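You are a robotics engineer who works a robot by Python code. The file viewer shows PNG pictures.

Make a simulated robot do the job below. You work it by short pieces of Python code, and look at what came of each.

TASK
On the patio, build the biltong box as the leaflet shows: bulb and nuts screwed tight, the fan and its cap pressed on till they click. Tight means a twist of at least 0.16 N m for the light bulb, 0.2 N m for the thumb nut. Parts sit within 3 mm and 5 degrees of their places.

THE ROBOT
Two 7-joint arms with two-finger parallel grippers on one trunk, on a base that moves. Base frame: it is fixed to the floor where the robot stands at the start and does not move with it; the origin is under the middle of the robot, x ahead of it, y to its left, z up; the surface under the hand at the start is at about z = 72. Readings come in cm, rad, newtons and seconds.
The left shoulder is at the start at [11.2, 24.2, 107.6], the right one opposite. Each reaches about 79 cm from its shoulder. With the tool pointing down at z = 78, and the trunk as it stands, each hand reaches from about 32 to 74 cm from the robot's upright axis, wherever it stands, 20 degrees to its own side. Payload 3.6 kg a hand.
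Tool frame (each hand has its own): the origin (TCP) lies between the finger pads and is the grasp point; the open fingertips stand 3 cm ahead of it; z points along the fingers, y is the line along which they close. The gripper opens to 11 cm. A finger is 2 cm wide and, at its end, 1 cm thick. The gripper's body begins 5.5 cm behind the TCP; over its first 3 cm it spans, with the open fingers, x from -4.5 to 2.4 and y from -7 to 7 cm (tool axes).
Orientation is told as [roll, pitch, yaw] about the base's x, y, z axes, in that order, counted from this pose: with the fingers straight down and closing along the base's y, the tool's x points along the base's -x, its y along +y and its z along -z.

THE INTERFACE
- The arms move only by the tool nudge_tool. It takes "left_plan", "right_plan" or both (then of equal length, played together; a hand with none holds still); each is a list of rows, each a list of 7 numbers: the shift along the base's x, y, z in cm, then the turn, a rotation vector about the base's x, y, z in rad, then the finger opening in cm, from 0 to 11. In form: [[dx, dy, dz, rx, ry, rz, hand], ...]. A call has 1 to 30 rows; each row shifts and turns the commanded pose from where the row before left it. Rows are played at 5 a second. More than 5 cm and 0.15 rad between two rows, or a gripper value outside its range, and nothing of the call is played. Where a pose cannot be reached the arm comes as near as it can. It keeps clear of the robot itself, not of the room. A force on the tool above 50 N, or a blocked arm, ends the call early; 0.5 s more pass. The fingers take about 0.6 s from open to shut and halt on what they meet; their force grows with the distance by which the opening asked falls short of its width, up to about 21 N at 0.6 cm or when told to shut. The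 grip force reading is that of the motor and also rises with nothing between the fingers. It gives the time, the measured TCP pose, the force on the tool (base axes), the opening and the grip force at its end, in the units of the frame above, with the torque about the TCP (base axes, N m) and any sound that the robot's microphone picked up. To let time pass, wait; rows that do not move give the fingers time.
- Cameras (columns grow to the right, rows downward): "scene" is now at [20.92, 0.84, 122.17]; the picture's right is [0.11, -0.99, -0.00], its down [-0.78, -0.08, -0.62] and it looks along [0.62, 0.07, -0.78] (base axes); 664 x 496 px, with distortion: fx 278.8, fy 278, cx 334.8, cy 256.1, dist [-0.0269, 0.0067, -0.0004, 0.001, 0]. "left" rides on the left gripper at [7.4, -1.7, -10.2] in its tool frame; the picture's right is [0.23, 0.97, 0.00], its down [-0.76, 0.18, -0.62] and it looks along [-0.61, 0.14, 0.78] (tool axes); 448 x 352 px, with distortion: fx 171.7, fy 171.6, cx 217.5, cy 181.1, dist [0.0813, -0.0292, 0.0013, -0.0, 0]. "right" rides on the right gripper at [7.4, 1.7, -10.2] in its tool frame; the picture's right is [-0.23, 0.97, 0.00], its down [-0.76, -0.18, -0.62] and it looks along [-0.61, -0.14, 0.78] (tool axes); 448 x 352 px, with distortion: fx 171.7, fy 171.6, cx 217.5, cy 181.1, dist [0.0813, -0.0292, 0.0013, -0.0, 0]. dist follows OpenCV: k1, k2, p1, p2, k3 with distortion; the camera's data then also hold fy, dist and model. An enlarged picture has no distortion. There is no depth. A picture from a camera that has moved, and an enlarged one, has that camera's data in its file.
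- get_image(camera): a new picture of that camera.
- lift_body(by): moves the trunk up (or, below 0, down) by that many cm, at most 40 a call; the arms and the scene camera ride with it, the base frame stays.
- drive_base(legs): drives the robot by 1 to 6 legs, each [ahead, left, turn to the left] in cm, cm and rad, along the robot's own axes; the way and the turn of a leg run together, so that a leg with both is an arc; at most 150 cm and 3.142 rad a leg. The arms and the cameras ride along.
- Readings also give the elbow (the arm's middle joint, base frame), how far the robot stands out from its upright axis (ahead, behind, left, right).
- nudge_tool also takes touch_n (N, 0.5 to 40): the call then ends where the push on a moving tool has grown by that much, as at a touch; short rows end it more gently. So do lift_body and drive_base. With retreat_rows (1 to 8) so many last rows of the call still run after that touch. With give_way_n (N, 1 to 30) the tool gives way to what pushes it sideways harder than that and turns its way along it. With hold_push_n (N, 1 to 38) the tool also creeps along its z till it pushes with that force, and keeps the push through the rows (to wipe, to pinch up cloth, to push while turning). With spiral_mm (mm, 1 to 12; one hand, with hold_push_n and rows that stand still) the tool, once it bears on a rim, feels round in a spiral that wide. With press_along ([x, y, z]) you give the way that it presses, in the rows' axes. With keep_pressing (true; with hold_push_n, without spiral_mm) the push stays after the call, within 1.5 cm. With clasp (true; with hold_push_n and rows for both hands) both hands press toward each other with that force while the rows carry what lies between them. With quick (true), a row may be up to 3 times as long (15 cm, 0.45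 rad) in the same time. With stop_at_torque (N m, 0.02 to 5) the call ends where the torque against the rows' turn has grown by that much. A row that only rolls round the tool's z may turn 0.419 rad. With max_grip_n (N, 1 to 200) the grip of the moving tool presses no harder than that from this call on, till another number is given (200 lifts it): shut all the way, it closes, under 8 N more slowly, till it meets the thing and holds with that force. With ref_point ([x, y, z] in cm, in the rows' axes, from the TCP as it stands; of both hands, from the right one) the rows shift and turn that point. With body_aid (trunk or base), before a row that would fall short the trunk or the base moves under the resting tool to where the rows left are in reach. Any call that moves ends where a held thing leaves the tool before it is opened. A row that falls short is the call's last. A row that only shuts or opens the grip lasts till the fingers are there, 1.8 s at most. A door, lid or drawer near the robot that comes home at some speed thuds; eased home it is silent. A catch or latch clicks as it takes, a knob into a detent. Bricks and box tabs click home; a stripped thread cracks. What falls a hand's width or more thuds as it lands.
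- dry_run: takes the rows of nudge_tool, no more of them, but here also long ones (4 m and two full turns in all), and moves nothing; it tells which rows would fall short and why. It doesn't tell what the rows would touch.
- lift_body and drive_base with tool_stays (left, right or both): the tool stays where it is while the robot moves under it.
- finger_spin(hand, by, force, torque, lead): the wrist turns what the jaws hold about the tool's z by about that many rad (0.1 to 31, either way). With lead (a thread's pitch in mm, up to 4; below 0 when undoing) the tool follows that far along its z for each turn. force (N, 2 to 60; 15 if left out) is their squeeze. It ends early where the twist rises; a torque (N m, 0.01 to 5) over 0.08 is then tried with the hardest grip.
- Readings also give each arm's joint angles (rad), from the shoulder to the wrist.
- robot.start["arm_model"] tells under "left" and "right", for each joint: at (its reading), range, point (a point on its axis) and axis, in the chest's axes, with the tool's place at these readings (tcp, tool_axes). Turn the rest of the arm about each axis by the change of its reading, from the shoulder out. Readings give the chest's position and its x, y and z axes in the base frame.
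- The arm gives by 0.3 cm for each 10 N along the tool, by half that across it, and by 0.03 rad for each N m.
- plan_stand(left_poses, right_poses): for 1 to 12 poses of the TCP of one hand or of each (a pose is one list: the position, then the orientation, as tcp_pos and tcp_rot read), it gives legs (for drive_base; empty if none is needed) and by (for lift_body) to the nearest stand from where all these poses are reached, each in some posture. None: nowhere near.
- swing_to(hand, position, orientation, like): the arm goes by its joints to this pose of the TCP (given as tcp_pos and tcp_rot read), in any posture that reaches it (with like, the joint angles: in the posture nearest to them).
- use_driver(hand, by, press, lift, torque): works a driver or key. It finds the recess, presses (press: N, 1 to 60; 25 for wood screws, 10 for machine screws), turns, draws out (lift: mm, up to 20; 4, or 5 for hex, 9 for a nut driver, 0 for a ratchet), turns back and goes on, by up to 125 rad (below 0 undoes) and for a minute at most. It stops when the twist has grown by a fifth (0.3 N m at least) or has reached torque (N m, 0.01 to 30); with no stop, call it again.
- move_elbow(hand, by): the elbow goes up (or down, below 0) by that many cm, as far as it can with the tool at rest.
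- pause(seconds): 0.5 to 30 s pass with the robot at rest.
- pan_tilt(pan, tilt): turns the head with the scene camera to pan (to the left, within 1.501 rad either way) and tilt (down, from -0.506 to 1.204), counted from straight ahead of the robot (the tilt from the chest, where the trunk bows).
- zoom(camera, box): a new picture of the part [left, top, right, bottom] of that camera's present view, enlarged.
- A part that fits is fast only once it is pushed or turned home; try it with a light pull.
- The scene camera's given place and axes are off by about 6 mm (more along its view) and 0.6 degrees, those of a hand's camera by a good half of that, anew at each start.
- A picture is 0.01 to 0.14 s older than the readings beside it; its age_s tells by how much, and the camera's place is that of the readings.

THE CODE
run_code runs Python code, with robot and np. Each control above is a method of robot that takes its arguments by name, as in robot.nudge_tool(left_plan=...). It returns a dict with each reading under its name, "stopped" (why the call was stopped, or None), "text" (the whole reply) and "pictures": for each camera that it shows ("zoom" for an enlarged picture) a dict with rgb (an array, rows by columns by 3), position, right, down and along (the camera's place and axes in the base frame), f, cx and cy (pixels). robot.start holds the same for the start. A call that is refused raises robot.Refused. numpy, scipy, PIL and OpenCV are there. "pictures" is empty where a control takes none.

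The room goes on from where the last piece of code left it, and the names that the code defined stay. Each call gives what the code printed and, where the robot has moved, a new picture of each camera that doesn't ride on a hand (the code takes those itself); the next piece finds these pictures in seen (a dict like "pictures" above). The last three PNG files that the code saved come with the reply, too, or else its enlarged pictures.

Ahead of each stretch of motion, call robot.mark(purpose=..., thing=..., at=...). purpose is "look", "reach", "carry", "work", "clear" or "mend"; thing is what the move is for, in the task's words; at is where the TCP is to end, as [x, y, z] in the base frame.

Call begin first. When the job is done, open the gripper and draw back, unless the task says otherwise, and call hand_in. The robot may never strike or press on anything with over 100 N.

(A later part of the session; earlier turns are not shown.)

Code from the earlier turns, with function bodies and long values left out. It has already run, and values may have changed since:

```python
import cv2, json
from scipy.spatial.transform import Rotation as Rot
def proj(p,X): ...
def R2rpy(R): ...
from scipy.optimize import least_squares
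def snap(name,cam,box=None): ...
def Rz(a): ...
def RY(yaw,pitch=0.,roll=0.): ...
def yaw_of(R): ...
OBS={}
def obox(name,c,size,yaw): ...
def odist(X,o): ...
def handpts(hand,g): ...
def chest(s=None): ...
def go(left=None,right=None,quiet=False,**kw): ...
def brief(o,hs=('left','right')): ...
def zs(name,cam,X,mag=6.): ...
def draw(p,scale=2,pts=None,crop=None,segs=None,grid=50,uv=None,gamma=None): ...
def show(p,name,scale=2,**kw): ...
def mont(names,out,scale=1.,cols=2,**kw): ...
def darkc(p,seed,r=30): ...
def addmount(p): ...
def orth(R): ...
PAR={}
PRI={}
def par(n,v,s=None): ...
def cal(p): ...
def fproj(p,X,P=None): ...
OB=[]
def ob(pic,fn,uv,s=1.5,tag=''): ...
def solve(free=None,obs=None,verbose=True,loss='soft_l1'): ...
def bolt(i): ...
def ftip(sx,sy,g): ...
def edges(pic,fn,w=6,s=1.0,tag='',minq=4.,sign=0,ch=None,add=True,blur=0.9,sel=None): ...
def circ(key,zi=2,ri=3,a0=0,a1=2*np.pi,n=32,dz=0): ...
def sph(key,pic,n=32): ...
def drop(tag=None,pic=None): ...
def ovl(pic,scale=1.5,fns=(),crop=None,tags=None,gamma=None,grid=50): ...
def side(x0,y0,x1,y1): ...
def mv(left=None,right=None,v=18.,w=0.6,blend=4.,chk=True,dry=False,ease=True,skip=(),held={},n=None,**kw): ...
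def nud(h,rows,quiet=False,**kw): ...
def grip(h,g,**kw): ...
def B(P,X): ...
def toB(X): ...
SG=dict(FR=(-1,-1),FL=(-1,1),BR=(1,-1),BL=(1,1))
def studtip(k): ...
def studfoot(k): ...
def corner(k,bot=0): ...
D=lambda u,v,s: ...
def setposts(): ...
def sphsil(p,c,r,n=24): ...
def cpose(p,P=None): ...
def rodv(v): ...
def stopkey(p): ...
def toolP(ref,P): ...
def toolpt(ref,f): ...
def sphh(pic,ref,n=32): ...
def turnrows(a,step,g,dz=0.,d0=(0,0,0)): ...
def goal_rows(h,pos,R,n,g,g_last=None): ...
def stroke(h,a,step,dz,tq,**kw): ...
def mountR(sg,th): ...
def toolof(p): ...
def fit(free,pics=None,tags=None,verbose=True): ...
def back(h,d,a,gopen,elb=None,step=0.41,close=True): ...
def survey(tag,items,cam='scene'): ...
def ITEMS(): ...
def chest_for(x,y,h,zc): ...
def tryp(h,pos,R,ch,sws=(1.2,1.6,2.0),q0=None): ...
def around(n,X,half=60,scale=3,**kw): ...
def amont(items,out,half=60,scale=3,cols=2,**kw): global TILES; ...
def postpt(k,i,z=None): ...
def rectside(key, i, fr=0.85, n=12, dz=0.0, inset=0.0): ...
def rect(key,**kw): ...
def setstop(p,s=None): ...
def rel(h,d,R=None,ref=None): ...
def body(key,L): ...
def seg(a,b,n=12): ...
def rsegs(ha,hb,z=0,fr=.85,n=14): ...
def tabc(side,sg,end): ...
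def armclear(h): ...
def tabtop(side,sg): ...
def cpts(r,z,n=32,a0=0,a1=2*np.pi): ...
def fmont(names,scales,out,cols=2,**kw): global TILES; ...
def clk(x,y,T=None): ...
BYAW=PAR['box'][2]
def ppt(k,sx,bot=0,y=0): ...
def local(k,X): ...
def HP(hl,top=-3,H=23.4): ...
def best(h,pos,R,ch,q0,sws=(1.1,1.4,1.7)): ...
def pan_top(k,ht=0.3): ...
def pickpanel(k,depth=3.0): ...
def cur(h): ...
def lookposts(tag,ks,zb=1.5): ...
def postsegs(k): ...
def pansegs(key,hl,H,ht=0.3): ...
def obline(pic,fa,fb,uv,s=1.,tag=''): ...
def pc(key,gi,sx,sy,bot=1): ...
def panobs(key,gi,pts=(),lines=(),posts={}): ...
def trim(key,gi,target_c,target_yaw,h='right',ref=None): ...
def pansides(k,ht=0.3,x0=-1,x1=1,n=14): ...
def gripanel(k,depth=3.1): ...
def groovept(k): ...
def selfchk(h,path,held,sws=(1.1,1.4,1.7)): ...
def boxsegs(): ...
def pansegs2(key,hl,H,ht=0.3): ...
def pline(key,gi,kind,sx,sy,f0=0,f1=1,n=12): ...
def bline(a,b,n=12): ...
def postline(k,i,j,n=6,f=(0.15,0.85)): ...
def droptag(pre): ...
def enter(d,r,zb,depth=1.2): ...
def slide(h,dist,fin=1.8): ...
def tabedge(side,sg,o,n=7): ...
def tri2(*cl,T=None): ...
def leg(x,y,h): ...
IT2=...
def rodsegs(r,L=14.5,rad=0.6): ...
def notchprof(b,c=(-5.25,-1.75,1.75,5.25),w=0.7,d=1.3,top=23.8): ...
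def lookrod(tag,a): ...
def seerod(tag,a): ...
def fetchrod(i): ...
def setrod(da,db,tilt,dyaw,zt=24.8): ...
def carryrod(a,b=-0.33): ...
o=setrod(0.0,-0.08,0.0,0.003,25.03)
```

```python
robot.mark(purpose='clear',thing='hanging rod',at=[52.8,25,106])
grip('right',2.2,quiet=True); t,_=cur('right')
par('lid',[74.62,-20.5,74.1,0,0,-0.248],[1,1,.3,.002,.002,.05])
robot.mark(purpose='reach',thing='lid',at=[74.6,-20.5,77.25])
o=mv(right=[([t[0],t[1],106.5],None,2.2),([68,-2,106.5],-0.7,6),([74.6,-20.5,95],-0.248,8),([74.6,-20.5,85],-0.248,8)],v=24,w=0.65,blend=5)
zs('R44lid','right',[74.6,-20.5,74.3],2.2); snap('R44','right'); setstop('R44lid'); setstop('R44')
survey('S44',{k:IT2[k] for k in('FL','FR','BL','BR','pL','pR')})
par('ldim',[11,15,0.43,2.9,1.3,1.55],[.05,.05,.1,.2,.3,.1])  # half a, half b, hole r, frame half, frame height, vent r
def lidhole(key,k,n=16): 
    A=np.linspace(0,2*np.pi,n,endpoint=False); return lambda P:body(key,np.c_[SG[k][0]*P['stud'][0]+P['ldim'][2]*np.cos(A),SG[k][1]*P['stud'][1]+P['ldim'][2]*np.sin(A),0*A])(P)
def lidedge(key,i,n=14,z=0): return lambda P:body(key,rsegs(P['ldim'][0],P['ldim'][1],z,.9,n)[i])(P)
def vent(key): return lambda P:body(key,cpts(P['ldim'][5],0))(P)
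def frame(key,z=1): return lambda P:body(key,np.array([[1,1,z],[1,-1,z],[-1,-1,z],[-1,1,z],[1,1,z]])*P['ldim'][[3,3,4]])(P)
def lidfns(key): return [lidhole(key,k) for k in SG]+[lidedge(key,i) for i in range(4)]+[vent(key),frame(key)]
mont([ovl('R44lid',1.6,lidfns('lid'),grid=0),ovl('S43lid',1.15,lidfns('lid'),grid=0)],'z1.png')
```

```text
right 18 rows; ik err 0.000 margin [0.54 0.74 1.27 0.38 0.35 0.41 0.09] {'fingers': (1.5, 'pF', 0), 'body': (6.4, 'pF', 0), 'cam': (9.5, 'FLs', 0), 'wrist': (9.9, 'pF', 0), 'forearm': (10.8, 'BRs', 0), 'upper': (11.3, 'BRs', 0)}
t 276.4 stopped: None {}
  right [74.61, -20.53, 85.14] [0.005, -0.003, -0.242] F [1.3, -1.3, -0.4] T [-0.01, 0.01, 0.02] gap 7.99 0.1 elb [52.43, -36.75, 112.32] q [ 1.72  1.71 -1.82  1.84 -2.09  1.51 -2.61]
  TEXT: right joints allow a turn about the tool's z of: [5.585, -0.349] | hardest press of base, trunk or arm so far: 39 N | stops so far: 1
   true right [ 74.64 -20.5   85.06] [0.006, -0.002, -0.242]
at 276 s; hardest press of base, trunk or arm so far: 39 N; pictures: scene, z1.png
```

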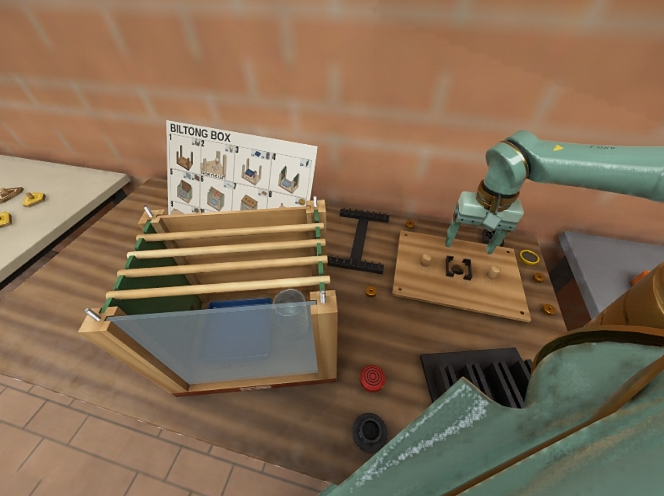

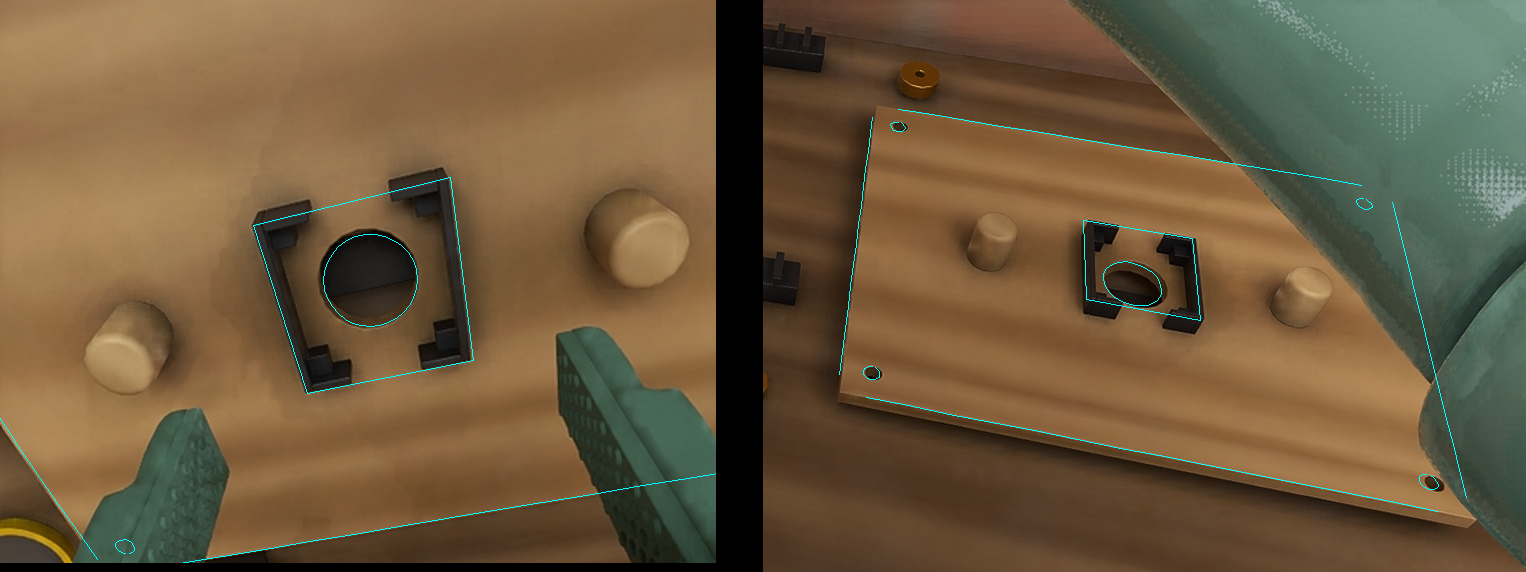

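```python
def frameside(key,i,n=8,z=1):
    def fn(P):
        h=P['ldim'][3]; return body(key,rsegs(h,h,z*P['ldim'][4],.85,n)[i])(P)
    return fn
def holeobs(pic,key,ks,tag):
    for k in ks: edges(pic,lidhole(key,k),w=3,tag=tag+'h'+k,minq=8,sign=-1 if False else 0,s=0.8)
for it in range(3):
    w=4 if it==0 else 2.5
    for n,ks in (('S43lid',('FL','BL','FR')),('S32lid',SG),('R11lid',('FR','BL','BR')),('R12lid',('FL','BL','FR'))): holeobs(n,'lid',ks,'lid')
    for n in ('R44lid','S43clip','S32clip'): edges(n,vent('lid'),w=w+1,tag='lidv',minq=6)
    edges('R44lid',frameside('lid',0),w=w,tag='lidf0',minq=15,sel=lambda uv:np.abs(uv[:,0]-243)>24); edges('R44lid',frameside('lid',1),w=w,tag='lidf1',minq=15); edges('R44lid',frameside('lid',3),w=w,tag='lidf3',minq=15)
    edges('S43clip',frameside('lid',3),w=w,tag='lidf3',minq=15); edges('S43clip',frameside('lid',1,z=0),w=w,tag='lidf1',minq=15)
    edges('R44lid',lidedge('lid',0),w=w,tag='lide0',minq=8,sel=lambda uv:(uv[:,0]>140)&(uv[:,0]<360))
    edges('S43lid',lidedge('lid',0),w=w,tag='lide0',minq=8,sel=lambda uv:(uv[:,0]<390))
    fit(['lid','ldim']+[setstop(n) for n in('R44lid','S43lid','S32lid')],tags='lid',verbose=it==2)
tt,Rt=toolP('R44lid',PAR); print(tt,R2rpy(Rt),PAR['lid'][:3]-tt)
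```

```text
e_scene_16_5_64_13_0 [0.061, 0.004, -0.041, 0.001, -0.0, 0.0] +- [0.057, 0.051, 0.052, 0.001, 0.001, 0.001]
e_scene_13_4_72_13_0 [0.052, 0.003, -0.03, 0.001, -0.001, 0.0] +- [0.059, 0.052, 0.05, 0.001, 0.001, 0.001]
lid [74.509, -20.49, 74.256, -0.001, 0.0, -0.25] +- [0.03, 0.026, 0.045, 0.001, 0.001, 0.001]
e_right_149_-41_170_-5 [0.032, 0.023, -0.002, 0.0, -0.0, 0.0] +- [0.046, 0.035, 0.068, 0.002, 0.002, 0.002]
ldim [11.012, 15.0, 0.406, 2.866, 1.404, 1.641] +- [0.033, 0.05, 0.008, 0.021, 0.071, 0.012]
cost 16.4 n 377 bad []
[ 74.7  -20.44  84.98] [ 0.01 -0.   -0.24] [ -0.19  -0.05 -10.72]
at 276 s; hardest press of base, trunk or arm so far: 39 N; pictures: none, as the robot has not moved
```

```python
o=mv(right=[(rel('right',[-0.19,-0.05,-4]),-0.25,7.3),(rel('right',[-0.19,-0.05,-7.57]),-0.25,7.0)],v=10,chk=False)
o=grip('right',0,max_grip_n=200)
zs('R45lid','right',[74.6,-20.5,74.3],1.6); setstop('R45lid')
robot.mark(purpose='carry',thing='lid',at=[58,25.8,103])
t,_=cur('right'); o=mv(right=[([t[0],t[1],t[2]+4],None,None)],v=8,chk=False)
zs('R46lid','right',[74.6,-20.5,78.3],1.6); zs('S46lid','scene',[74.6,-20.5,78.3],3.6); setstop('R46lid'); setstop('S46lid')
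par('lidh',PAR['lid']+[0,0,4,0,0,0],[.5,.5,.5,.03,.03,.03])
mont([ovl('R46lid',1.4,lidfns('lidh'),grid=0),ovl('S46lid',1.0,lidfns('lidh'),grid=0)],'z1.png')
```

```text
t 278.1 stopped: None {}
  right [74.32, -20.52, 77.43] [-0.009, 0.005, -0.246] F [-0.4, -0.1, 0.9] T [0.01, 0.03, 0.0] gap 7.07 0.0 elb [54.79, -34.91, 111.96] q [ 1.59  1.6  -1.95  1.74 -2.    1.21 -2.46]
  TEXT: right joints allow a turn about the tool's z of: [5.411, -0.524] | hardest press of base, trunk or arm so far: 39 N | stops so far: 1
   true right [ 74.3  -20.41  77.44] [-0.009, 0.006, -0.247]
t 279.1 stopped: None {}
  right [74.33, -20.52, 77.46] [-0.008, -0.001, -0.249] F [-0.8, 0.3, 1.3] T [-0.22, 0.05, -0.08] gap 5.74 21.2 elb [54.96, -35.1, 111.58] q [ 1.59  1.6  -1.95  1.74 -2.01  1.2  -2.46]
  TEXT: right joints allow a turn about the tool's z of: [5.411, -0.524] | hardest press of base, trunk or arm so far: 39 N | stops so far: 1
t 280.4 stopped: None {}
  right [74.28, -20.48, 81.66] [-0.008, -0.001, -0.249] F [-0.4, -0.1, -3.5] T [0.04, -0.02, 0.02] gap 5.74 21.2 elb [53.21, -36.24, 112.44] q [ 1.62  1.67 -1.85  1.81 -2.06  1.37 -2.52]
  TEXT: right joints allow a turn about the tool's z of: [5.411, -0.349] | hardest press of base, trunk or arm so far: 39 N | stops so far: 1
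   true right [ 74.26 -20.49  81.52] [-0.008, -0.0, -0.25]
at 280 s; hardest press of base, trunk or arm so far: 39 N; pictures: scene, z1.png
```

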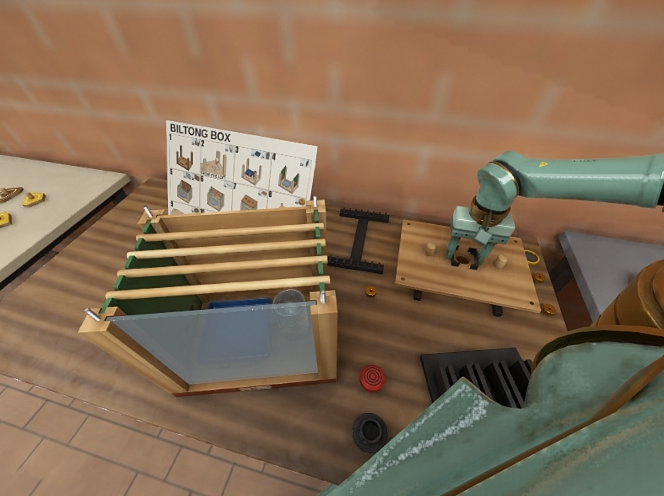

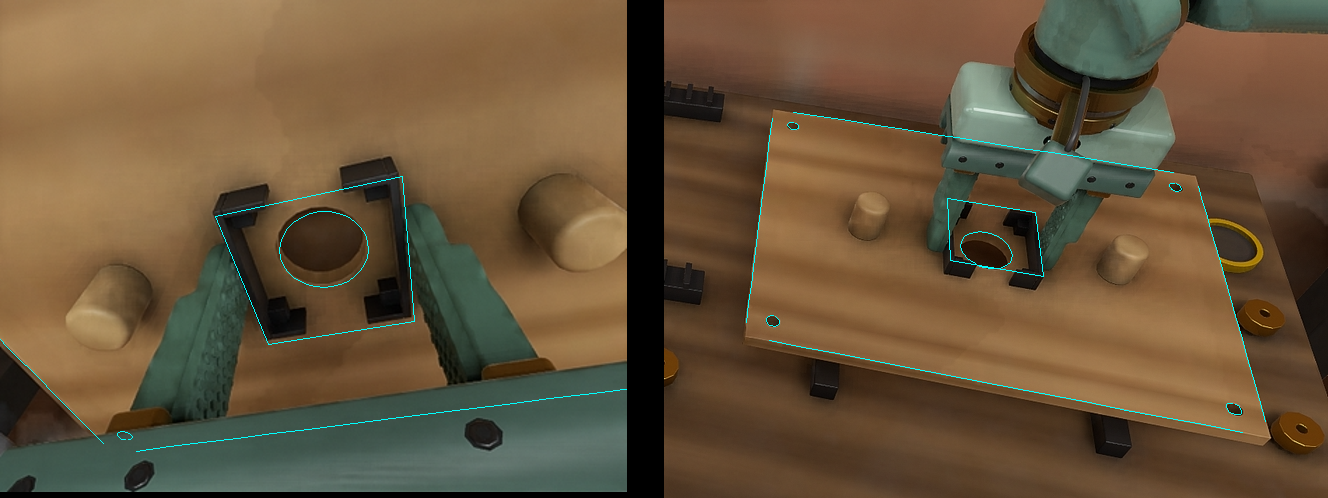

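```python
HL=np.array([[x,y,z] for x in np.linspace(-11,11,8) for y in np.linspace(-15,15,10) for z in (3.2,4.3)])
t,R=cur('right'); L=B(PAR,[-0.2,0,0]); Rl=Rz(BYAW+0.25)@R
wr=[([t[0],t[1],98],None,None),([71,-12,109.5],Rz(0.08)@R,None),([L[0],L[1],110],Rl,None),([L[0],L[1],106],None,None)]
o=mv(right=wr,held={'right':HL},v=17,blend=5)
def looklid(tag):
    N=[]
    for k in SG:
        n='S'+tag+k; zs(n,'scene',studtip(k)(PAR),6); setstop(n); N.append(n)
    return N
t,R=cur('right'); par('lidh',[*(t+[0.2,0,-3.2]),0,0,yaw_of(R)],[.5,.5,.2,.02,.02,.02])
N=looklid('47'); zs('R47lid','right',PAR['lidh'][:3],1.6); setstop('R47lid'); snap('R47','right'); setstop('R47')
amont([(n,studtip(n[-2:])(PAR),dict(segs=[f(PAR) for f in lidfns('lidh')]+postsegs(n[-2:]))) for n in ('S47BL','S47BR','S47FL','S47FR')],'z1.png',150,1.5,2)
```

```text
right 25 rows; ik err 0.292 margin [0.22 0.   0.87 0.46 0.82 0.93 0.32] {'fingers': (7.4, 'BRs', 17), 'body': (13.6, 'pB', 24), 'cam': (15.7, 'pF', 24), 'wrist': (15.5, 'BRs', 24), 'forearm': (19.9, 'BRs', 24), 'upper': (20.4, 'FRs', 24), 'held': (1.8, 'FLs', 24)}
t 285.8 stopped: None {}
  right [57.87, 25.95, 105.87] [-0.005, 0.003, 0.085] F [-0.6, -0.8, -4.1] T [-0.01, 0.0, 0.0] gap 5.74 20.8 elb [65.72, -0.91, 116.82] q [ 1.88  0.38 -1.33  1.72 -2.28  2.32 -2.12]
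  TEXT: right joints allow a turn about the tool's z of: [5.411, -1.047] | hardest press of base, trunk or arm so far: 39 N | stops so far: 1
   true right [ 57.78  25.84 105.88] [-0.004, 0.003, 0.086]
at 286 s; hardest press of base, trunk or arm so far: 39 N; pictures: scene, z1.png
```

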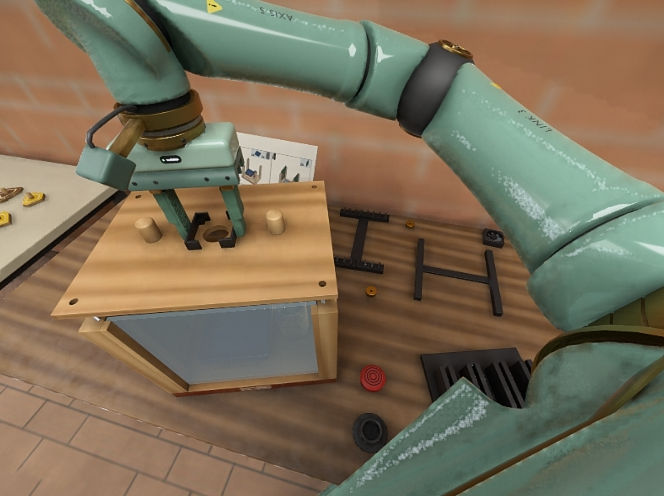

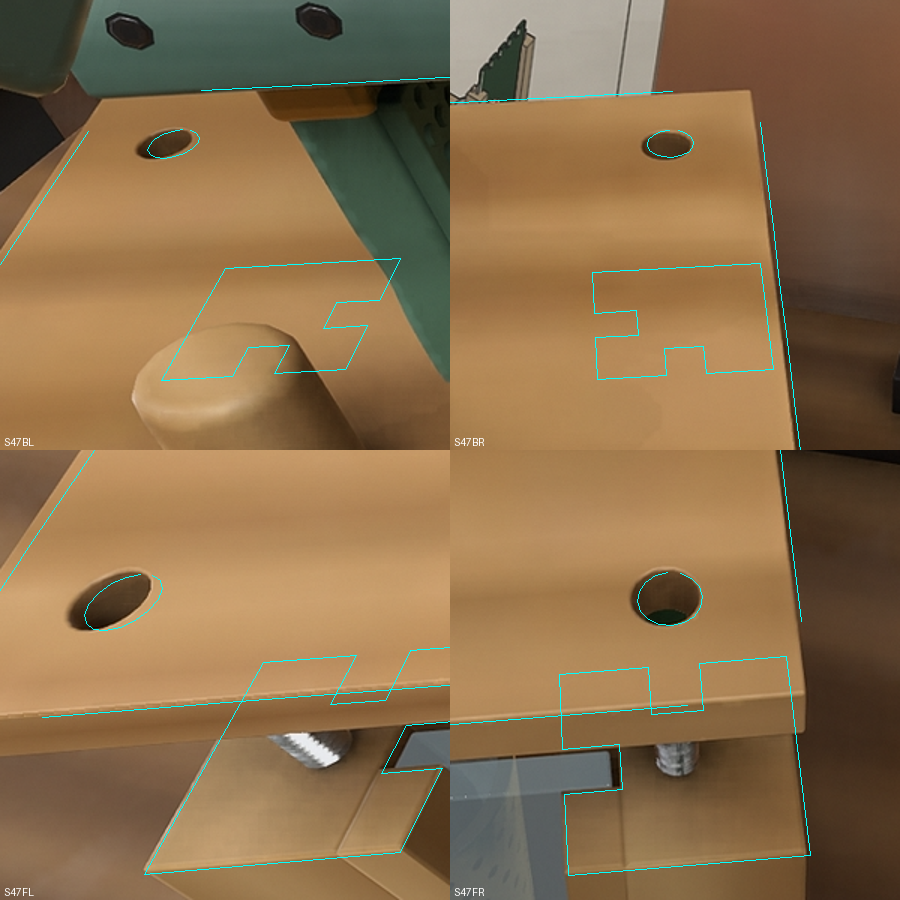

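```python
droptag('phx'); PRI['ldim']=(PAR['ldim'].copy(),np.array([.02,.02,.05,.02,.05,.01]))
for it in range(4):
    w=11 if it==0 else (6 if it==1 else 3)
    for k in SG: edges('S47'+k,lidhole('lidh',k,20),w=w,tag='phxh',minq=8,sign=1,s=0.8) 
    for k in ('FL','FR'):
        for i,j in ((1,8),(7,8)): edges('S47'+k,postline(k,i,j),w=4,tag='phxp%d%d'%(i,j),minq=3)
        edges('S47'+k,postline(k,1,2,f=(0.1,0.55)),w=4,tag='phxp12',minq=3)
    edges('R47lid',vent('lidh'),w=w,tag='phxv',minq=6,s=2)
    fit(['lidh','ldim',setstop('S47FL'),setstop('R47lid')],tags='phx',verbose=it==3)
print({k:toB(body('lidh',[[SG[k][0]*9.41,SG[k][1]*13.4,-1]])(PAR)[0])-toB(studtip(k)(PAR)) for k in SG})
amont([(n,studtip(n[-2:])(PAR),dict(segs=[f(PAR) for f in lidfns('lidh')]+postsegs(n[-2:]),uv=np.vstack([o[2] for o in OB if o[0]==n and o[5].startswith('phx')]))) for n in ('S47BL','S47BR','S47FL','S47FR')],'z1.png',150,1.3,4)
```

```text
e_scene_16_5_64_13_0 [0.011, -0.006, 0.015, -0.001, -0.0, -0.0] +- [0.03, 0.029, 0.026, 0.001, 0.001, 0.001]
ldim [11.012, 15.0, 0.335, 2.866, 1.404, 1.641] +- [0.02, 0.02, 0.016, 0.02, 0.05, 0.01]
lidh [57.855, 25.871, 102.722, -0.016, 0.013, 0.086] +- [0.129, 0.055, 0.15, 0.013, 0.019, 0.004]
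e_right_115_51_212_2 [0.052, 0.11, 0.014, 0.0, -0.0, 0.0] +- [0.081, 0.078, 0.091, 0.002, 0.002, 0.002]
cost 12.8 n 101 bad []
{'FR': array([-0.2 ,  0.07,  1.18]), 'FL': array([-0.15,  0.07,  0.74]), 'BR': array([-0.22,  0.02,  0.93]), 'BL': array([-0.16,  0.02,  0.49])}
Traceback (most recent call last):
  File "code114", line 11, in <module>
    amont([(n,studtip(n[-2:])(PAR),dict(segs=[f(PAR) for f in lidfns('lidh')]+postsegs(n[-2:]),uv=np.vstack([o[2] for o in OB if o[0]==n and o[5].startswith('phx')]))) for n in ('S47BL','S47BR','S47FL','S47FR')],'z1.png',150,1.3,4)
                                                                                                  ~~~~~~~~~^^^^^^^^^^^^^^^^^^^^^^^^^^^^^^^^^^^^^^^^^^^^^^^^^^^^^^^^^^
ValueError: need at least one array to concatenate
at 286 s; hardest press of base, trunk or arm so far: 39 N; pictures: none, as the robot has not moved
```

```python
droptag('phx'); PAR['ldim'][2]=0.45; PRI['ldim']=(PAR['ldim'].copy(),np.array([.02,.02,.03,.02,.05,.01]))
par('lidh',[57.95,25.95,102.7,0,0,0.086],[.5,.5,.2,.02,.02,.02])
amont([(n,studtip(n[-2:])(PAR)) for n in ('S47BL','S47BR','S47FL','S47FR')],None,150,1.5,2)
for k,xy in (('BL',(164,144)),('BR',(667,145)),('FL',(110,600)),('FR',(666,598))):
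    n,uv=clk(*xy); ob(n,(lambda k:lambda P:body('lidh',[[SG[k][0]*P['stud'][0],SG[k][1]*P['stud'][1],0]])(P)[0])(k),uv,1.,'phxc')
for k,i,xy in (('FL',1,(144,870)),('FL',8,(399,850)),('FL',7,(439,767)),('FR',1,(807,853)),('FR',8,(567,873)),('FR',7,(563,793))):
    n,uv=clk(*xy); ob(n,postpt(k,i),uv,1.,'phxp')
fr=['lidh',setstop('S47FL'),setstop('R47lid')]; fit(fr,tags='phx',verbose=False)
for it in range(2):
    for k in SG: edges('S47'+k,lidhole('lidh',k,20),w=3,tag='phxh',minq=8,s=0.8) 
    edges('R47lid',vent('lidh'),w=6,tag='phxv',minq=6,s=2)
    fit(fr+['ldim'],tags='phx',verbose=it==1)
print({k:toB(body('lidh',[[SG[k][0]*9.41,SG[k][1]*13.4,-1]])(PAR)[0])-toB(studtip(k)(PAR)) for k in SG})
amont([(n,studtip(n[-2:])(PAR),dict(segs=[f(PAR) for f in lidfns('lidh')]+postsegs(n[-2:]))) for n in ('S47BL','S47BR','S47FL','S47FR')],'z1.png',150,1.3,4)
```

```text
e_scene_16_5_64_13_0 [0.008, -0.026, -0.023, -0.001, 0.0, 0.0] +- [0.032, 0.033, 0.03, 0.001, 0.001, 0.001]
ldim [11.012, 15.0, 0.425, 2.866, 1.404, 1.641] +- [0.02, 0.02, 0.004, 0.02, 0.05, 0.01]
lidh [57.895, 25.854, 102.705, 0.002, 0.004, 0.088] +- [0.017, 0.016, 0.025, 0.001, 0.001, 0.001]
e_right_115_51_212_2 [0.074, 0.099, 0.022, 0.0, -0.0, 0.0] +- [0.074, 0.06, 0.092, 0.002, 0.002, 0.002]
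cost 10.8 n 156 bad [('S47FL', 'phxc', 1.8)]
{'FR': array([-0.12,  0.04,  0.83]), 'FL': array([-0.13,  0.04,  0.88]), 'BR': array([-0.14,  0.04,  0.75]), 'BL': array([-0.14,  0.05,  0.8 ])}
at 286 s; hardest press of base, trunk or arm so far: 39 N; pictures: z1.png
```

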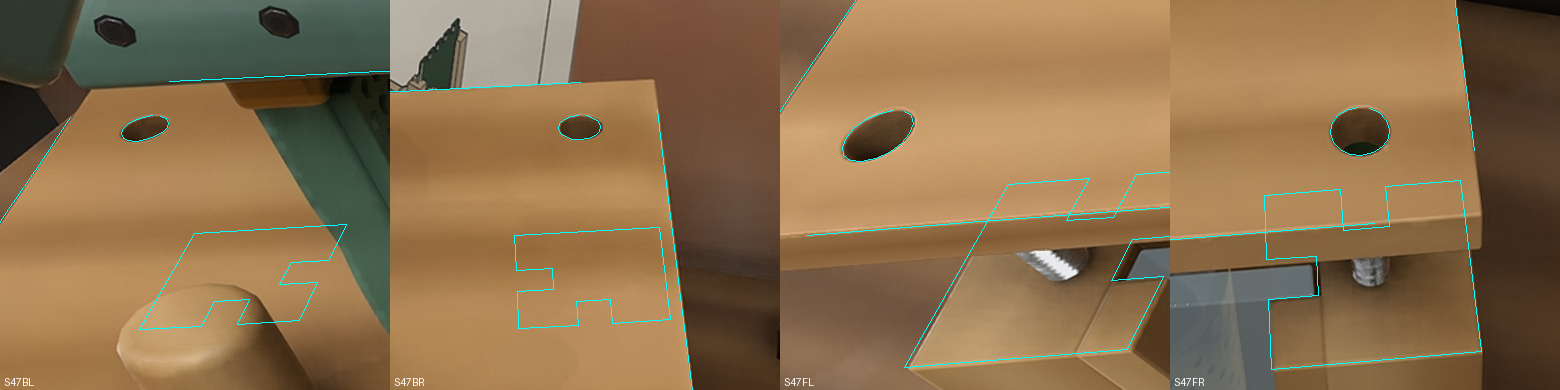

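```python
d=Rz(BYAW)@[0.12,-0.035,0]
o=nud('right',[[d[0],d[1],-0.2,-0.002,-0.003,0,0]]+[[0,0,-0.25,0,0,0,0]]*13,touch_n=6); print(toB(cur('right')[0]))
N=looklid('48'); amont([(n,studtip(n[-2:])(PAR)) for n in ('S48BL','S48BR','S48FL','S48FR')],'z1.png',150,1.2,4)
```

```text
t 289.4 stopped: stopped in row 14 (right hand): the force on the tool changed by as much as was asked; the commanded pose now lies on the row's line, as far along as the tool got {}
  right [57.97, 25.94, 102.79] [-0.005, 0.003, 0.085] F [0.7, -0.6, -0.6] T [-0.11, 0.0, 0.08] gap 5.74 21.3 elb [65.96, -1.18, 114.97] q [ 1.82  0.39 -1.35  1.75 -2.3   2.26 -2.08]
  TEXT: right joints allow a turn about the tool's z of: [5.411, -1.047] | hardest press of base, trunk or arm so far: 39 N | stops so far: 1 | stopped in row 14 (right hand): the force on the tool changed by as much as was asked; the commanded pose now lies on the row's line, as far along as the tool got
[-0.07  0.13 28.05]
at 289 s; hardest press of base, trunk or arm so far: 39 N; pictures: scene, z1.png
```

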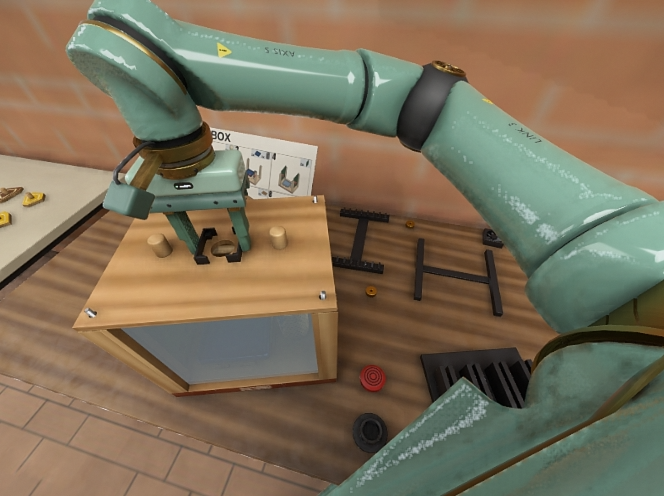

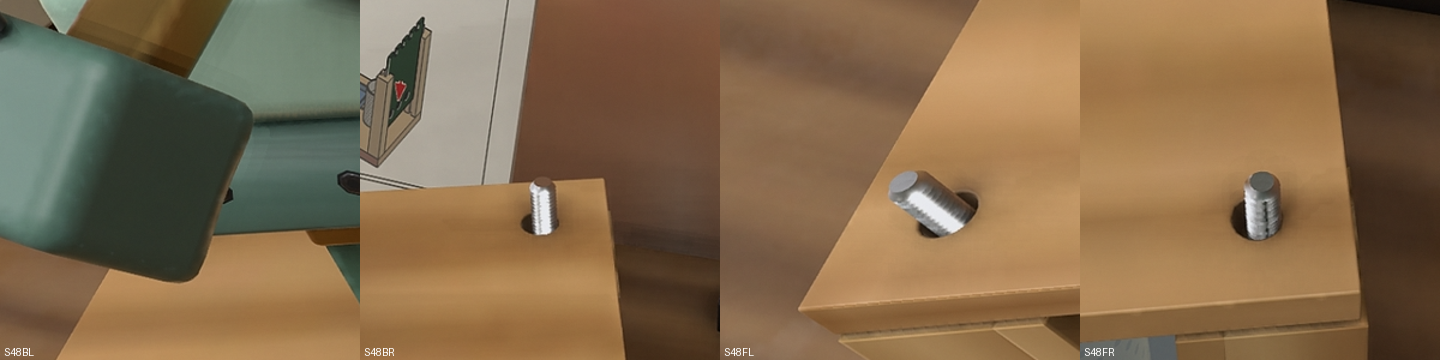

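```python
robot.mark(purpose='clear',thing='lid',at=[58,25.9,109])
grip('right',7.3,quiet=True); t,_=cur('right')
obox('lid',B(PAR,[0,0,12.45]),[22,30,24.9],BYAW)
for s in (1,-1): obox('knob%d'%s,B(PAR,[0,8.1*s,26.4]),[2.4,2.4,3],BYAW)
obox('frame',B(PAR,[0,0,25.6]),[5.8,5.8,1.4],BYAW)
for k in ('pL','pR','pB','pF','tray','guard'): OBS.pop(k,None)
NUT={'A':[69.04,1.47],'B':[92.98,-12.36]}
robot.mark(purpose='reach',thing='thumb nut',at=[69.04,1.47,75.2])
o=mv(right=[([t[0],t[1],109.5],None,7),([68,0,108],-0.3,4.5),([69.04,1.0,95],-0.3,4.5),([69.04,1.47,81],-0.3,4.2)],v=22,blend=5,skip=('frame',))
par('nA',[69.04,1.47,73.15,1.3,0.3],[.5,.5,.3,.2,.1])
zs('R49n','right',PAR['nA'][:3],5); zs('S49n','scene',PAR['nA'][:3],6); setstop('R49n'); setstop('S49n'); setstop('S32nutA')
survey('S49',{k:(studtip(k)(PAR),6) for k in SG})
amont([(n,PAR['nA'][:3],dict(segs=[circ('nA')(PAR),circ('nA',ri=4)(PAR)])) for n in ('R49n','S49n','R12rods')]+[('S49'+k,studtip(k)(PAR),dict(pts=[studtip(k)(PAR)])) for k in ('BL','BR','FR')],'z1.png',80,2.5,3)
```

```text
right 17 rows; ik err 0.000 margin [0.9  0.78 1.11 0.4  0.35 0.44 0.77] {'fingers': (1.0, 'lid', 0), 'body': (4.3, 'lid', 16), 'cam': (2.7, 'lid', 16), 'wrist': (4.2, 'lid', 16), 'forearm': (5.2, 'lid', 16), 'upper': (14.1, 'lid', 0)}
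t 293.8 stopped: None {}
  right [69.18, 1.31, 80.86] [-0.007, 0.0, -0.299] F [-0.1, 0.3, -0.3] T [-0.01, 0.05, -0.01] gap 4.26 0.1 elb [62.44, -25.53, 107.25] q [ 1.31  1.18 -1.48  1.99 -2.35  1.61 -1.9 ]
  TEXT: right joints allow a turn about the tool's z of: [5.236, -1.222] | hardest press of base, trunk or arm so far: 39 N | stops so far: 1
   true right [69.13  1.28 80.85] [-0.007, 0.0, -0.298]
at 294 s; hardest press of base, trunk or arm so far: 39 N; pictures: scene, z1.png
```

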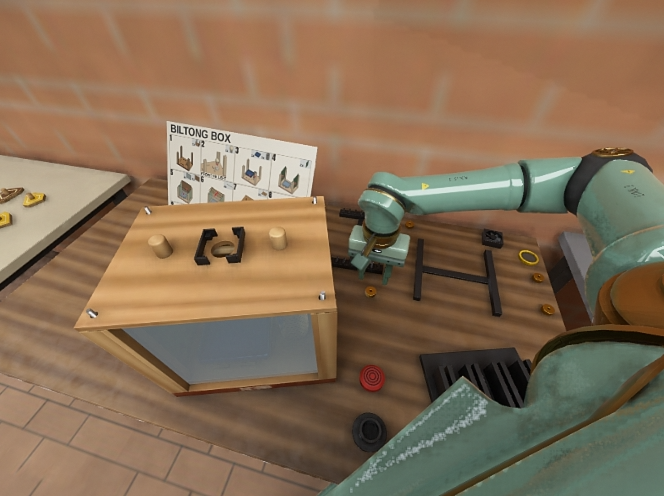

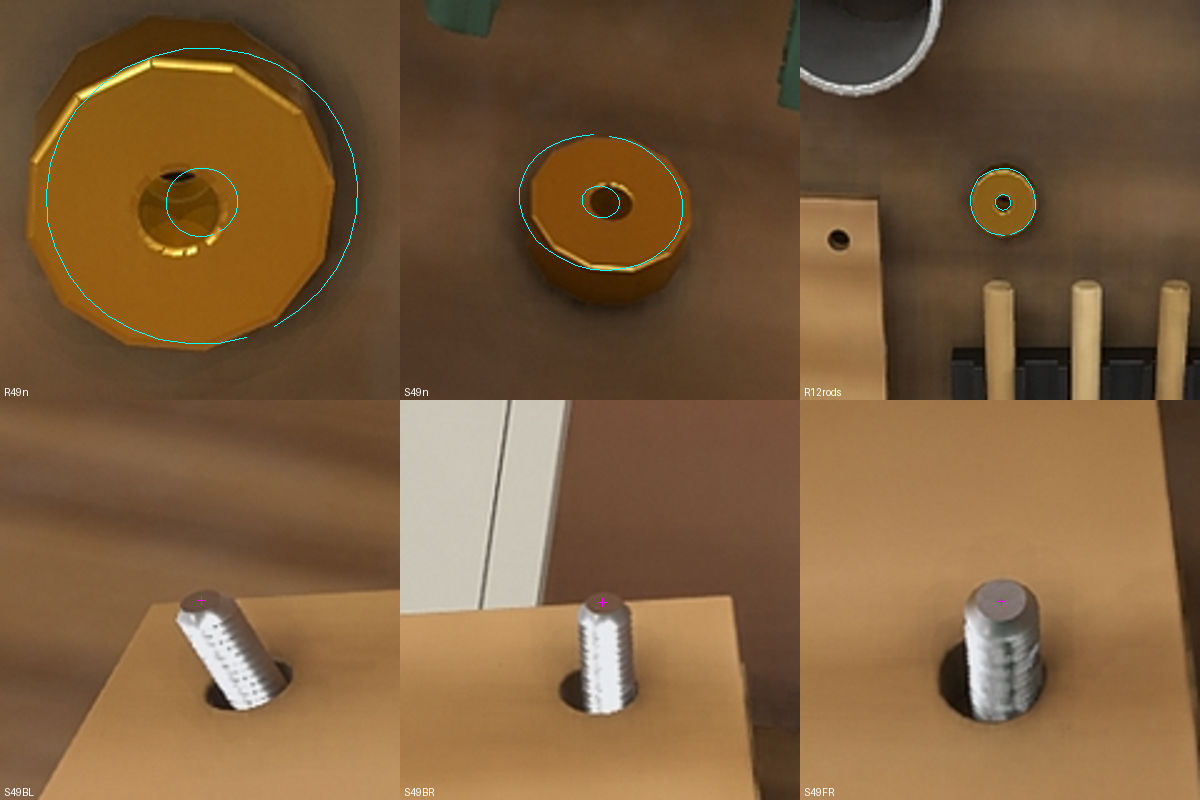

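```python
def silfit(pic,X0,mask,r=1.28,z0=72.02,z1=73.15,freer=True,dirs=None):
    p=cal(pic); u,v=proj(p,[X0[0],X0[1],z1])[0]; m=cv2.morphologyEx(mask(p['rgb'].astype(int)).astype(np.uint8),cv2.MORPH_OPEN,np.ones((3,3)))
    cs=[c[:,0] for c in cv2.findContours(m,cv2.RETR_EXTERNAL,cv2.CHAIN_APPROX_NONE)[0] if len(c)>30]
    c=max(cs,key=lambda c:cv2.pointPolygonTest(cv2.convexHull(c),(float(u),float(v)),True))
    A=np.linspace(0,2*np.pi,48,endpoint=False) if dirs is None else dirs; Nn=np.c_[np.cos(A),np.sin(A)]; ho=(c@Nn.T).max(0)+0.5
    def f(x):
        rr=x[2] if freer else r
        return (proj(p,np.vstack([cpts(rr,z0,40),cpts(rr,z1,40)])+[x[0],x[1],0])@Nn.T).max(0)-ho
    s=least_squares(f,[X0[0],X0[1],r],loss='soft_l1'); print(pic,'centre',s.x,'rms',np.sqrt((s.fun**2).mean()).round(2)); return s.x
BRASS=lambda g:(g[...,0]-g[...,2]>52)&(g[...,2]*3.2<g[...,0])
c=silfit('R49n',[69.04,1.3],BRASS); silfit('S49n',[69.04,1.3],BRASS)
def tpic(n): return toolP(n,PAR)
tt,Rt=tpic('R49n'); d=np.array([c[0],c[1],75.17])-tt; print(d)
```

```text
R49n centre [69.04  1.25  1.28] rms 0.82
S49n centre [69.15  1.27  1.25] rms 0.79
[-0.03 -0.   -5.67]
at 294 s; hardest press of base, trunk or arm so far: 39 N; pictures: none, as the robot has not moved
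```

```python
def down_grip(d,yaw,g,force=200):
    o=mv(right=[(rel('right',[d[0],d[1],d[2]*0.45]),yaw,g),(rel('right',d),yaw,g)],v=9,chk=False)
    return grip('right',0,max_grip_n=force)
def inhand(tag,z=2.0,half=110):
    """picture of the held nut; returns the name"""
    p=robot.get_image(camera='right')['pictures']['right']; p=dict(p); p['cam']='right'; t,R=toolof(p)
    zs(tag,'right',t+R@[0,0,z],4); setstop(tag); return tag
def nutoff(n,z0=2.0,r=1.27):
    """fit the held nut's top face (tool frame x,y,z) from its hole and far rim"""
    par('nh',[0,0,z0],[.3,.04,.12])
    def cf(rr,a0,a1,m): 
        A=np.linspace(a0,a1,m); return toolpt(n,lambda P:P['nh']+np.c_[rr*np.cos(A),rr*np.sin(A),0*A])
    return cf
o=down_grip(d,-0.3,3.8)
n=inhand('R50n'); cf=nutoff(n)
mont([ovl(n,1.6,[cf(1.27,0,6.28,30),cf(0.35,0,6.28,20)],grid=0)],'z1.png')
```

```text
t 295.5 stopped: None {}
  right [69.07, 1.26, 75.29] [0.0, -0.007, -0.299] F [-0.2, 0.4, -0.4] T [-0.01, 0.02, -0.02] gap 3.76 0.0 elb [62.04, -24.59, 104.74] q [ 1.19  1.13 -1.5   1.9  -2.39  1.46 -1.84]
  TEXT: right joints allow a turn about the tool's z of: [5.236, -1.222] | hardest press of base, trunk or arm so far: 39 N | stops so far: 1
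   true right [69.01  1.28 75.26] [0.001, -0.006, -0.299]
t 296.0 stopped: None {}
  right [69.11, 1.28, 75.33] [0.002, -0.006, -0.298] F [0.1, -0.1, 0.8] T [-0.03, -0.03, -0.01] gap 2.5 21.2 elb [62.04, -24.59, 104.74] q [ 1.19  1.13 -1.5   1.9  -2.39  1.46 -1.84]
  TEXT: right joints allow a turn about the tool's z of: [5.236, -1.222] | hardest press of base, trunk or arm so far: 39 N | stops so far: 1
at 296 s; hardest press of base, trunk or arm so far: 39 N; pictures: scene, z1.png
```

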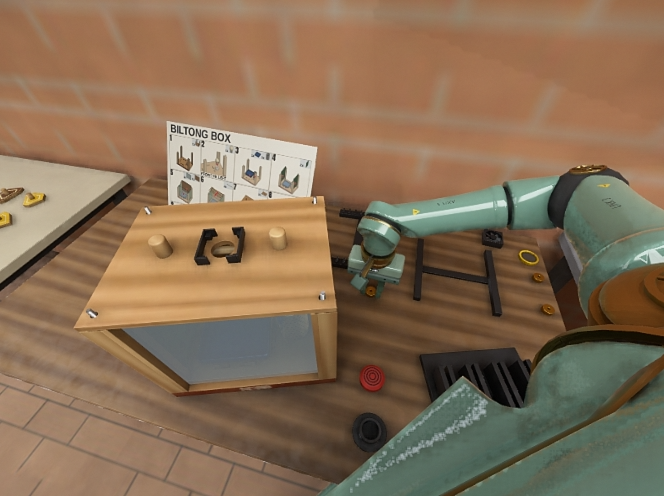

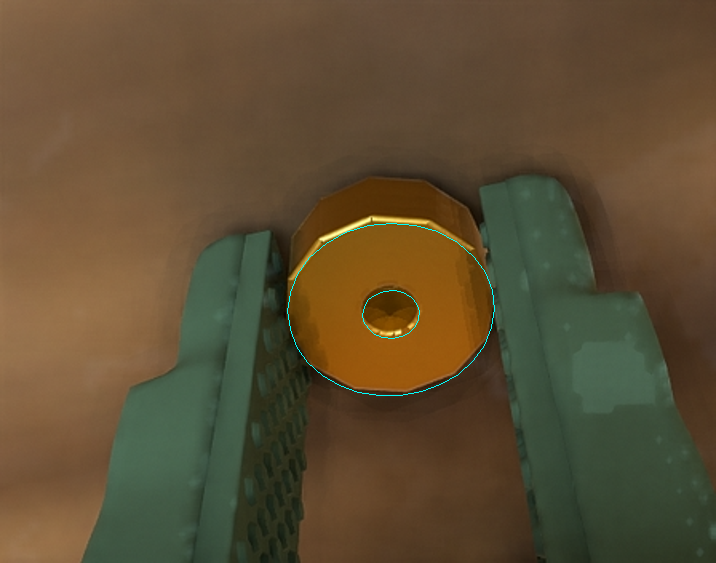

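```python
HN=np.array([[1.3*np.cos(a),1.3*np.sin(a),z] for a in np.linspace(0,6.28,8) for z in (2,3.3)])
def carrynut(k,yaw=0.3,via=None):
    t,R=cur('right'); S=studtip(k)(PAR); y0=yaw_of(R)
    robot.mark(purpose='carry',thing='thumb nut',at=[S[0],S[1],103.5])
    mid=t[:2]+(S[:2]-t[:2])*0.25 if np.linalg.norm(S[:2]-t[:2])>25 else t[:2]
    wr=[([t[0],t[1],90],None,None),([mid[0],mid[1],109.5],y0+(yaw-y0)*0.4,None)]+(via or [])+[([S[0],S[1],110.5],yaw,None),([S[0],S[1],107.9],None,None)]
    return mv(right=wr,held={'right':HN},v=22,blend=5)
def lookstud(tag,k):
    S=studtip(k)(PAR); zs('R'+tag,'right',S+[0,0,0.5],5); zs('S'+tag,'scene',S+[0,0,2],6); setstop('R'+tag); setstop('S'+tag)
    t,R=toolof('R'+tag); sg=[t+cpts(1.27,z)@R.T for z in(2.12,3.25)]+[S+cpts(0.2,0)]
    amont([('R'+tag,S+[0,0,.5]),('S'+tag,S+[0,0,2.5])],'z1.png',150,1.7,2,segs=sg)
    print('tool',t,'stud',S)
o=carrynut('BR'); lookstud('51','BR')
```

```text
right 14 rows; ik err 0.000 margin [0.47 1.21 0.54 0.41 0.48 0.72 0.38] {'fingers': (4.0, 'BRs', 13), 'body': (4.5, 'lid', 4), 'cam': (2.9, 'lid', 0), 'wrist': (4.4, 'lid', 2), 'forearm': (5.4, 'lid', 1), 'upper': (20.8, 'lid', 13), 'held': (3.8, 'BRs', 13)}
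t 299.2 stopped: None {}
  right [68.74, 13.34, 107.96] [0.006, 0.005, 0.293] F [-0.7, 0.4, -0.2] T [-0.01, 0.01, 0.02] gap 2.5 20.7 elb [66.62, -14.35, 118.73] q [ 1.98  0.81 -1.42  1.77 -2.2   2.31 -2.7 ]
  TEXT: right joints allow a turn about the tool's z of: [6.109, -0.349] | hardest press of base, trunk or arm so far: 39 N | stops so far: 1
   true right [ 68.69  13.39 107.98] [0.005, 0.005, 0.294]
tool [ 68.63  13.44 108.01] stud [ 68.59  13.31 100.89]
at 299 s; hardest press of base, trunk or arm so far: 39 N; pictures: scene, z1.png
```

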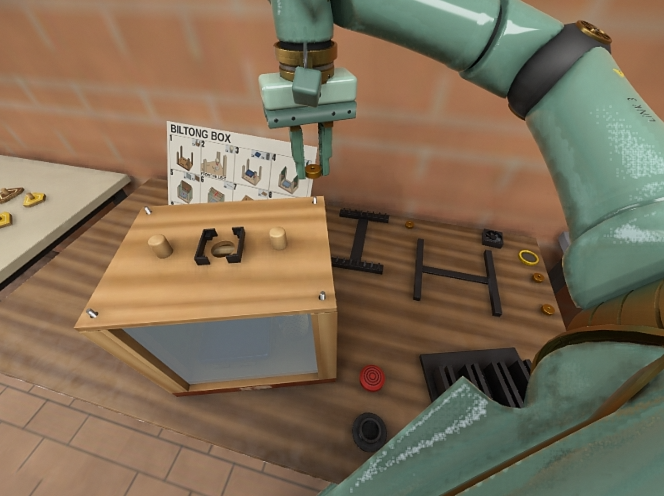

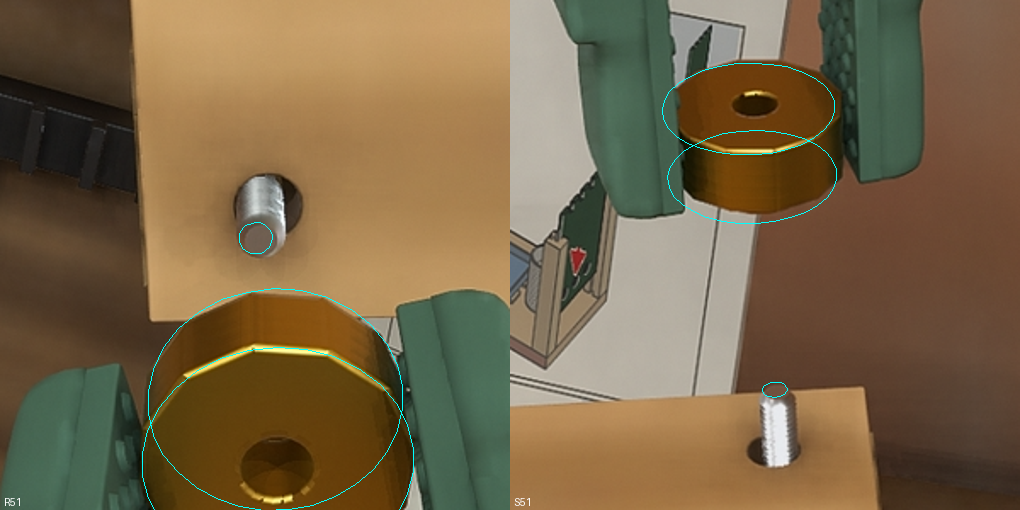

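```python
def ontostud(dx,dy,gap):
    t,R=cur('right'); r=Rot.from_matrix(RY(yaw_of(R))@R.T).as_rotvec(); r[2]=0
    rows=[[dx,dy,-(gap-0.7)*0.3,*r,0],[0,0,-(gap-0.7)*0.4,0,0,0,0],[0,0,-(gap-0.7)*0.3,0,0,0,0]]+[[0,0,-0.22,0,0,0,0]]*9
    o=nud('right',rows,touch_n=3); print(cur('right')[0]); return o
o=ontostud(-0.03,-0.10,4.0)
def seenut(tag,k):
    S=studtip(k)(PAR); zs('R'+tag,'right',S+[0,0,0.3],5); zs('S'+tag,'scene',S+[0,0,0.3],6); setstop('R'+tag); setstop('S'+tag)
    sg=[S+cpts(1.27,z) for z in(-1.25,)]+[np.array([S+[0,0,-1.25],S+[0,0,1.5]])]
    amont([('R'+tag,S+[0,0,.3]),('S'+tag,S+[0,0,0.3])],'z1.png',120,1.7,2,segs=sg)
seenut('52','BR')
```

```text
t 302.4 stopped: stopped in row 10 (right hand): the force on the tool changed by as much as was asked; the commanded pose now lies on the row's line, as far along as the tool got {}
  right [68.76, 13.25, 103.44] [0.003, -0.006, 0.295] F [1.6, 2.9, -1.2] T [0.05, -0.07, 0.02] gap 2.5 21.0 elb [66.74, -15.13, 116.19] q [ 1.87  0.84 -1.42  1.84 -2.23  2.21 -2.61]
  TEXT: right joints allow a turn about the tool's z of: [5.934, -0.524] | hardest press of base, trunk or arm so far: 39 N | stops so far: 1 | stopped in row 10 (right hand): the force on the tool changed by as much as was asked; the commanded pose now lies on the row's line, as far along as the tool got
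[ 68.74  13.25 103.43]
at 302 s; hardest press of base, trunk or arm so far: 39 N; pictures: scene, z1.png
```

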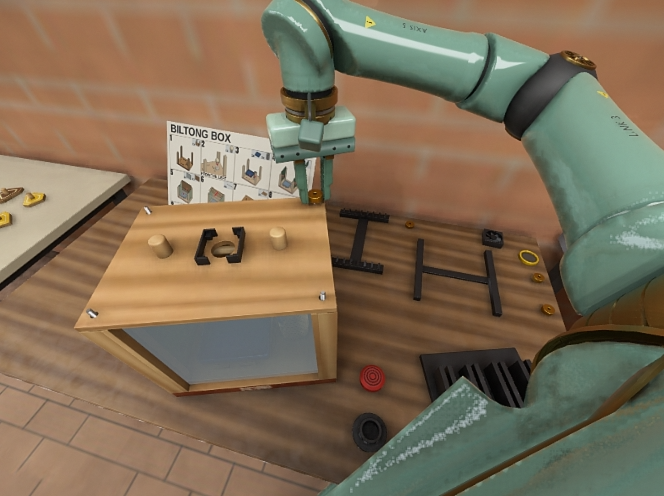

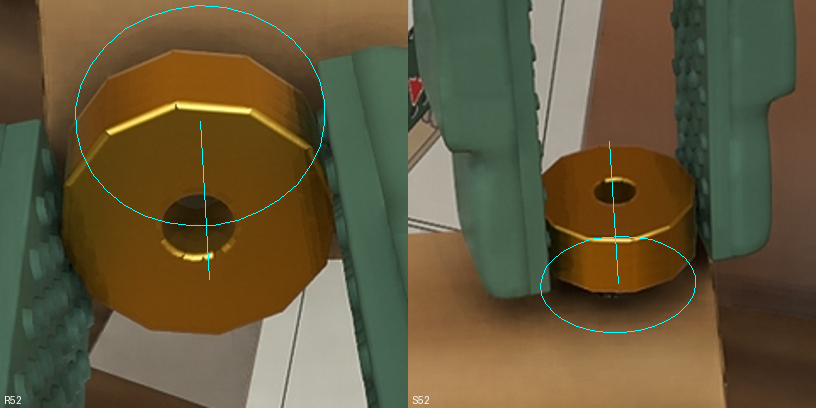

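```python
robot.mark(purpose='work',thing='thumb nut',at=[68.7,13.3,102.8])
def nutz(tag,k):
    """height of the nut's top over the lid, from the scene camera (hole centre on the stud's axis)"""
    S=studtip(k)(PAR); p=zs(tag,'scene',S+[0,0,0.3],6); setstop(tag); return p
a0=nutz('S52z','BR')
o=nud('right',[[0.03,0.06,0,0,0,-0.1,0]]+turnrows(-5.2,0.4,0,dz=-0.12),stop_at_torque=0.1,max_grip_n=15)
a1=nutz('S53z','BR'); S=studtip('BR')(PAR)
mk=[S+[0,0,z] for z in np.arange(-0.25,0.8,0.25)]
amont([('S52z',S),('S53z',S)],'z1.png',70,3.5,2,pts=mk)
```

```text
t 305.8 stopped: None {}
  right [68.64, 13.31, 103.4] [-0.002, -0.004, 1.28] F [0.0, 1.9, 1.5] T [0.03, 0.01, 0.02] gap 2.54 13.4 elb [67.04, -13.98, 113.36] q [ 1.72  0.82 -1.22  1.84 -2.43  2.41  2.57]
  TEXT: right joints allow a turn about the tool's z of: [0.698, -5.76] | hardest press of base, trunk or arm so far: 39 N | stops so far: 1
at 306 s; hardest press of base, trunk or arm so far: 39 N; pictures: scene, z1.png
```

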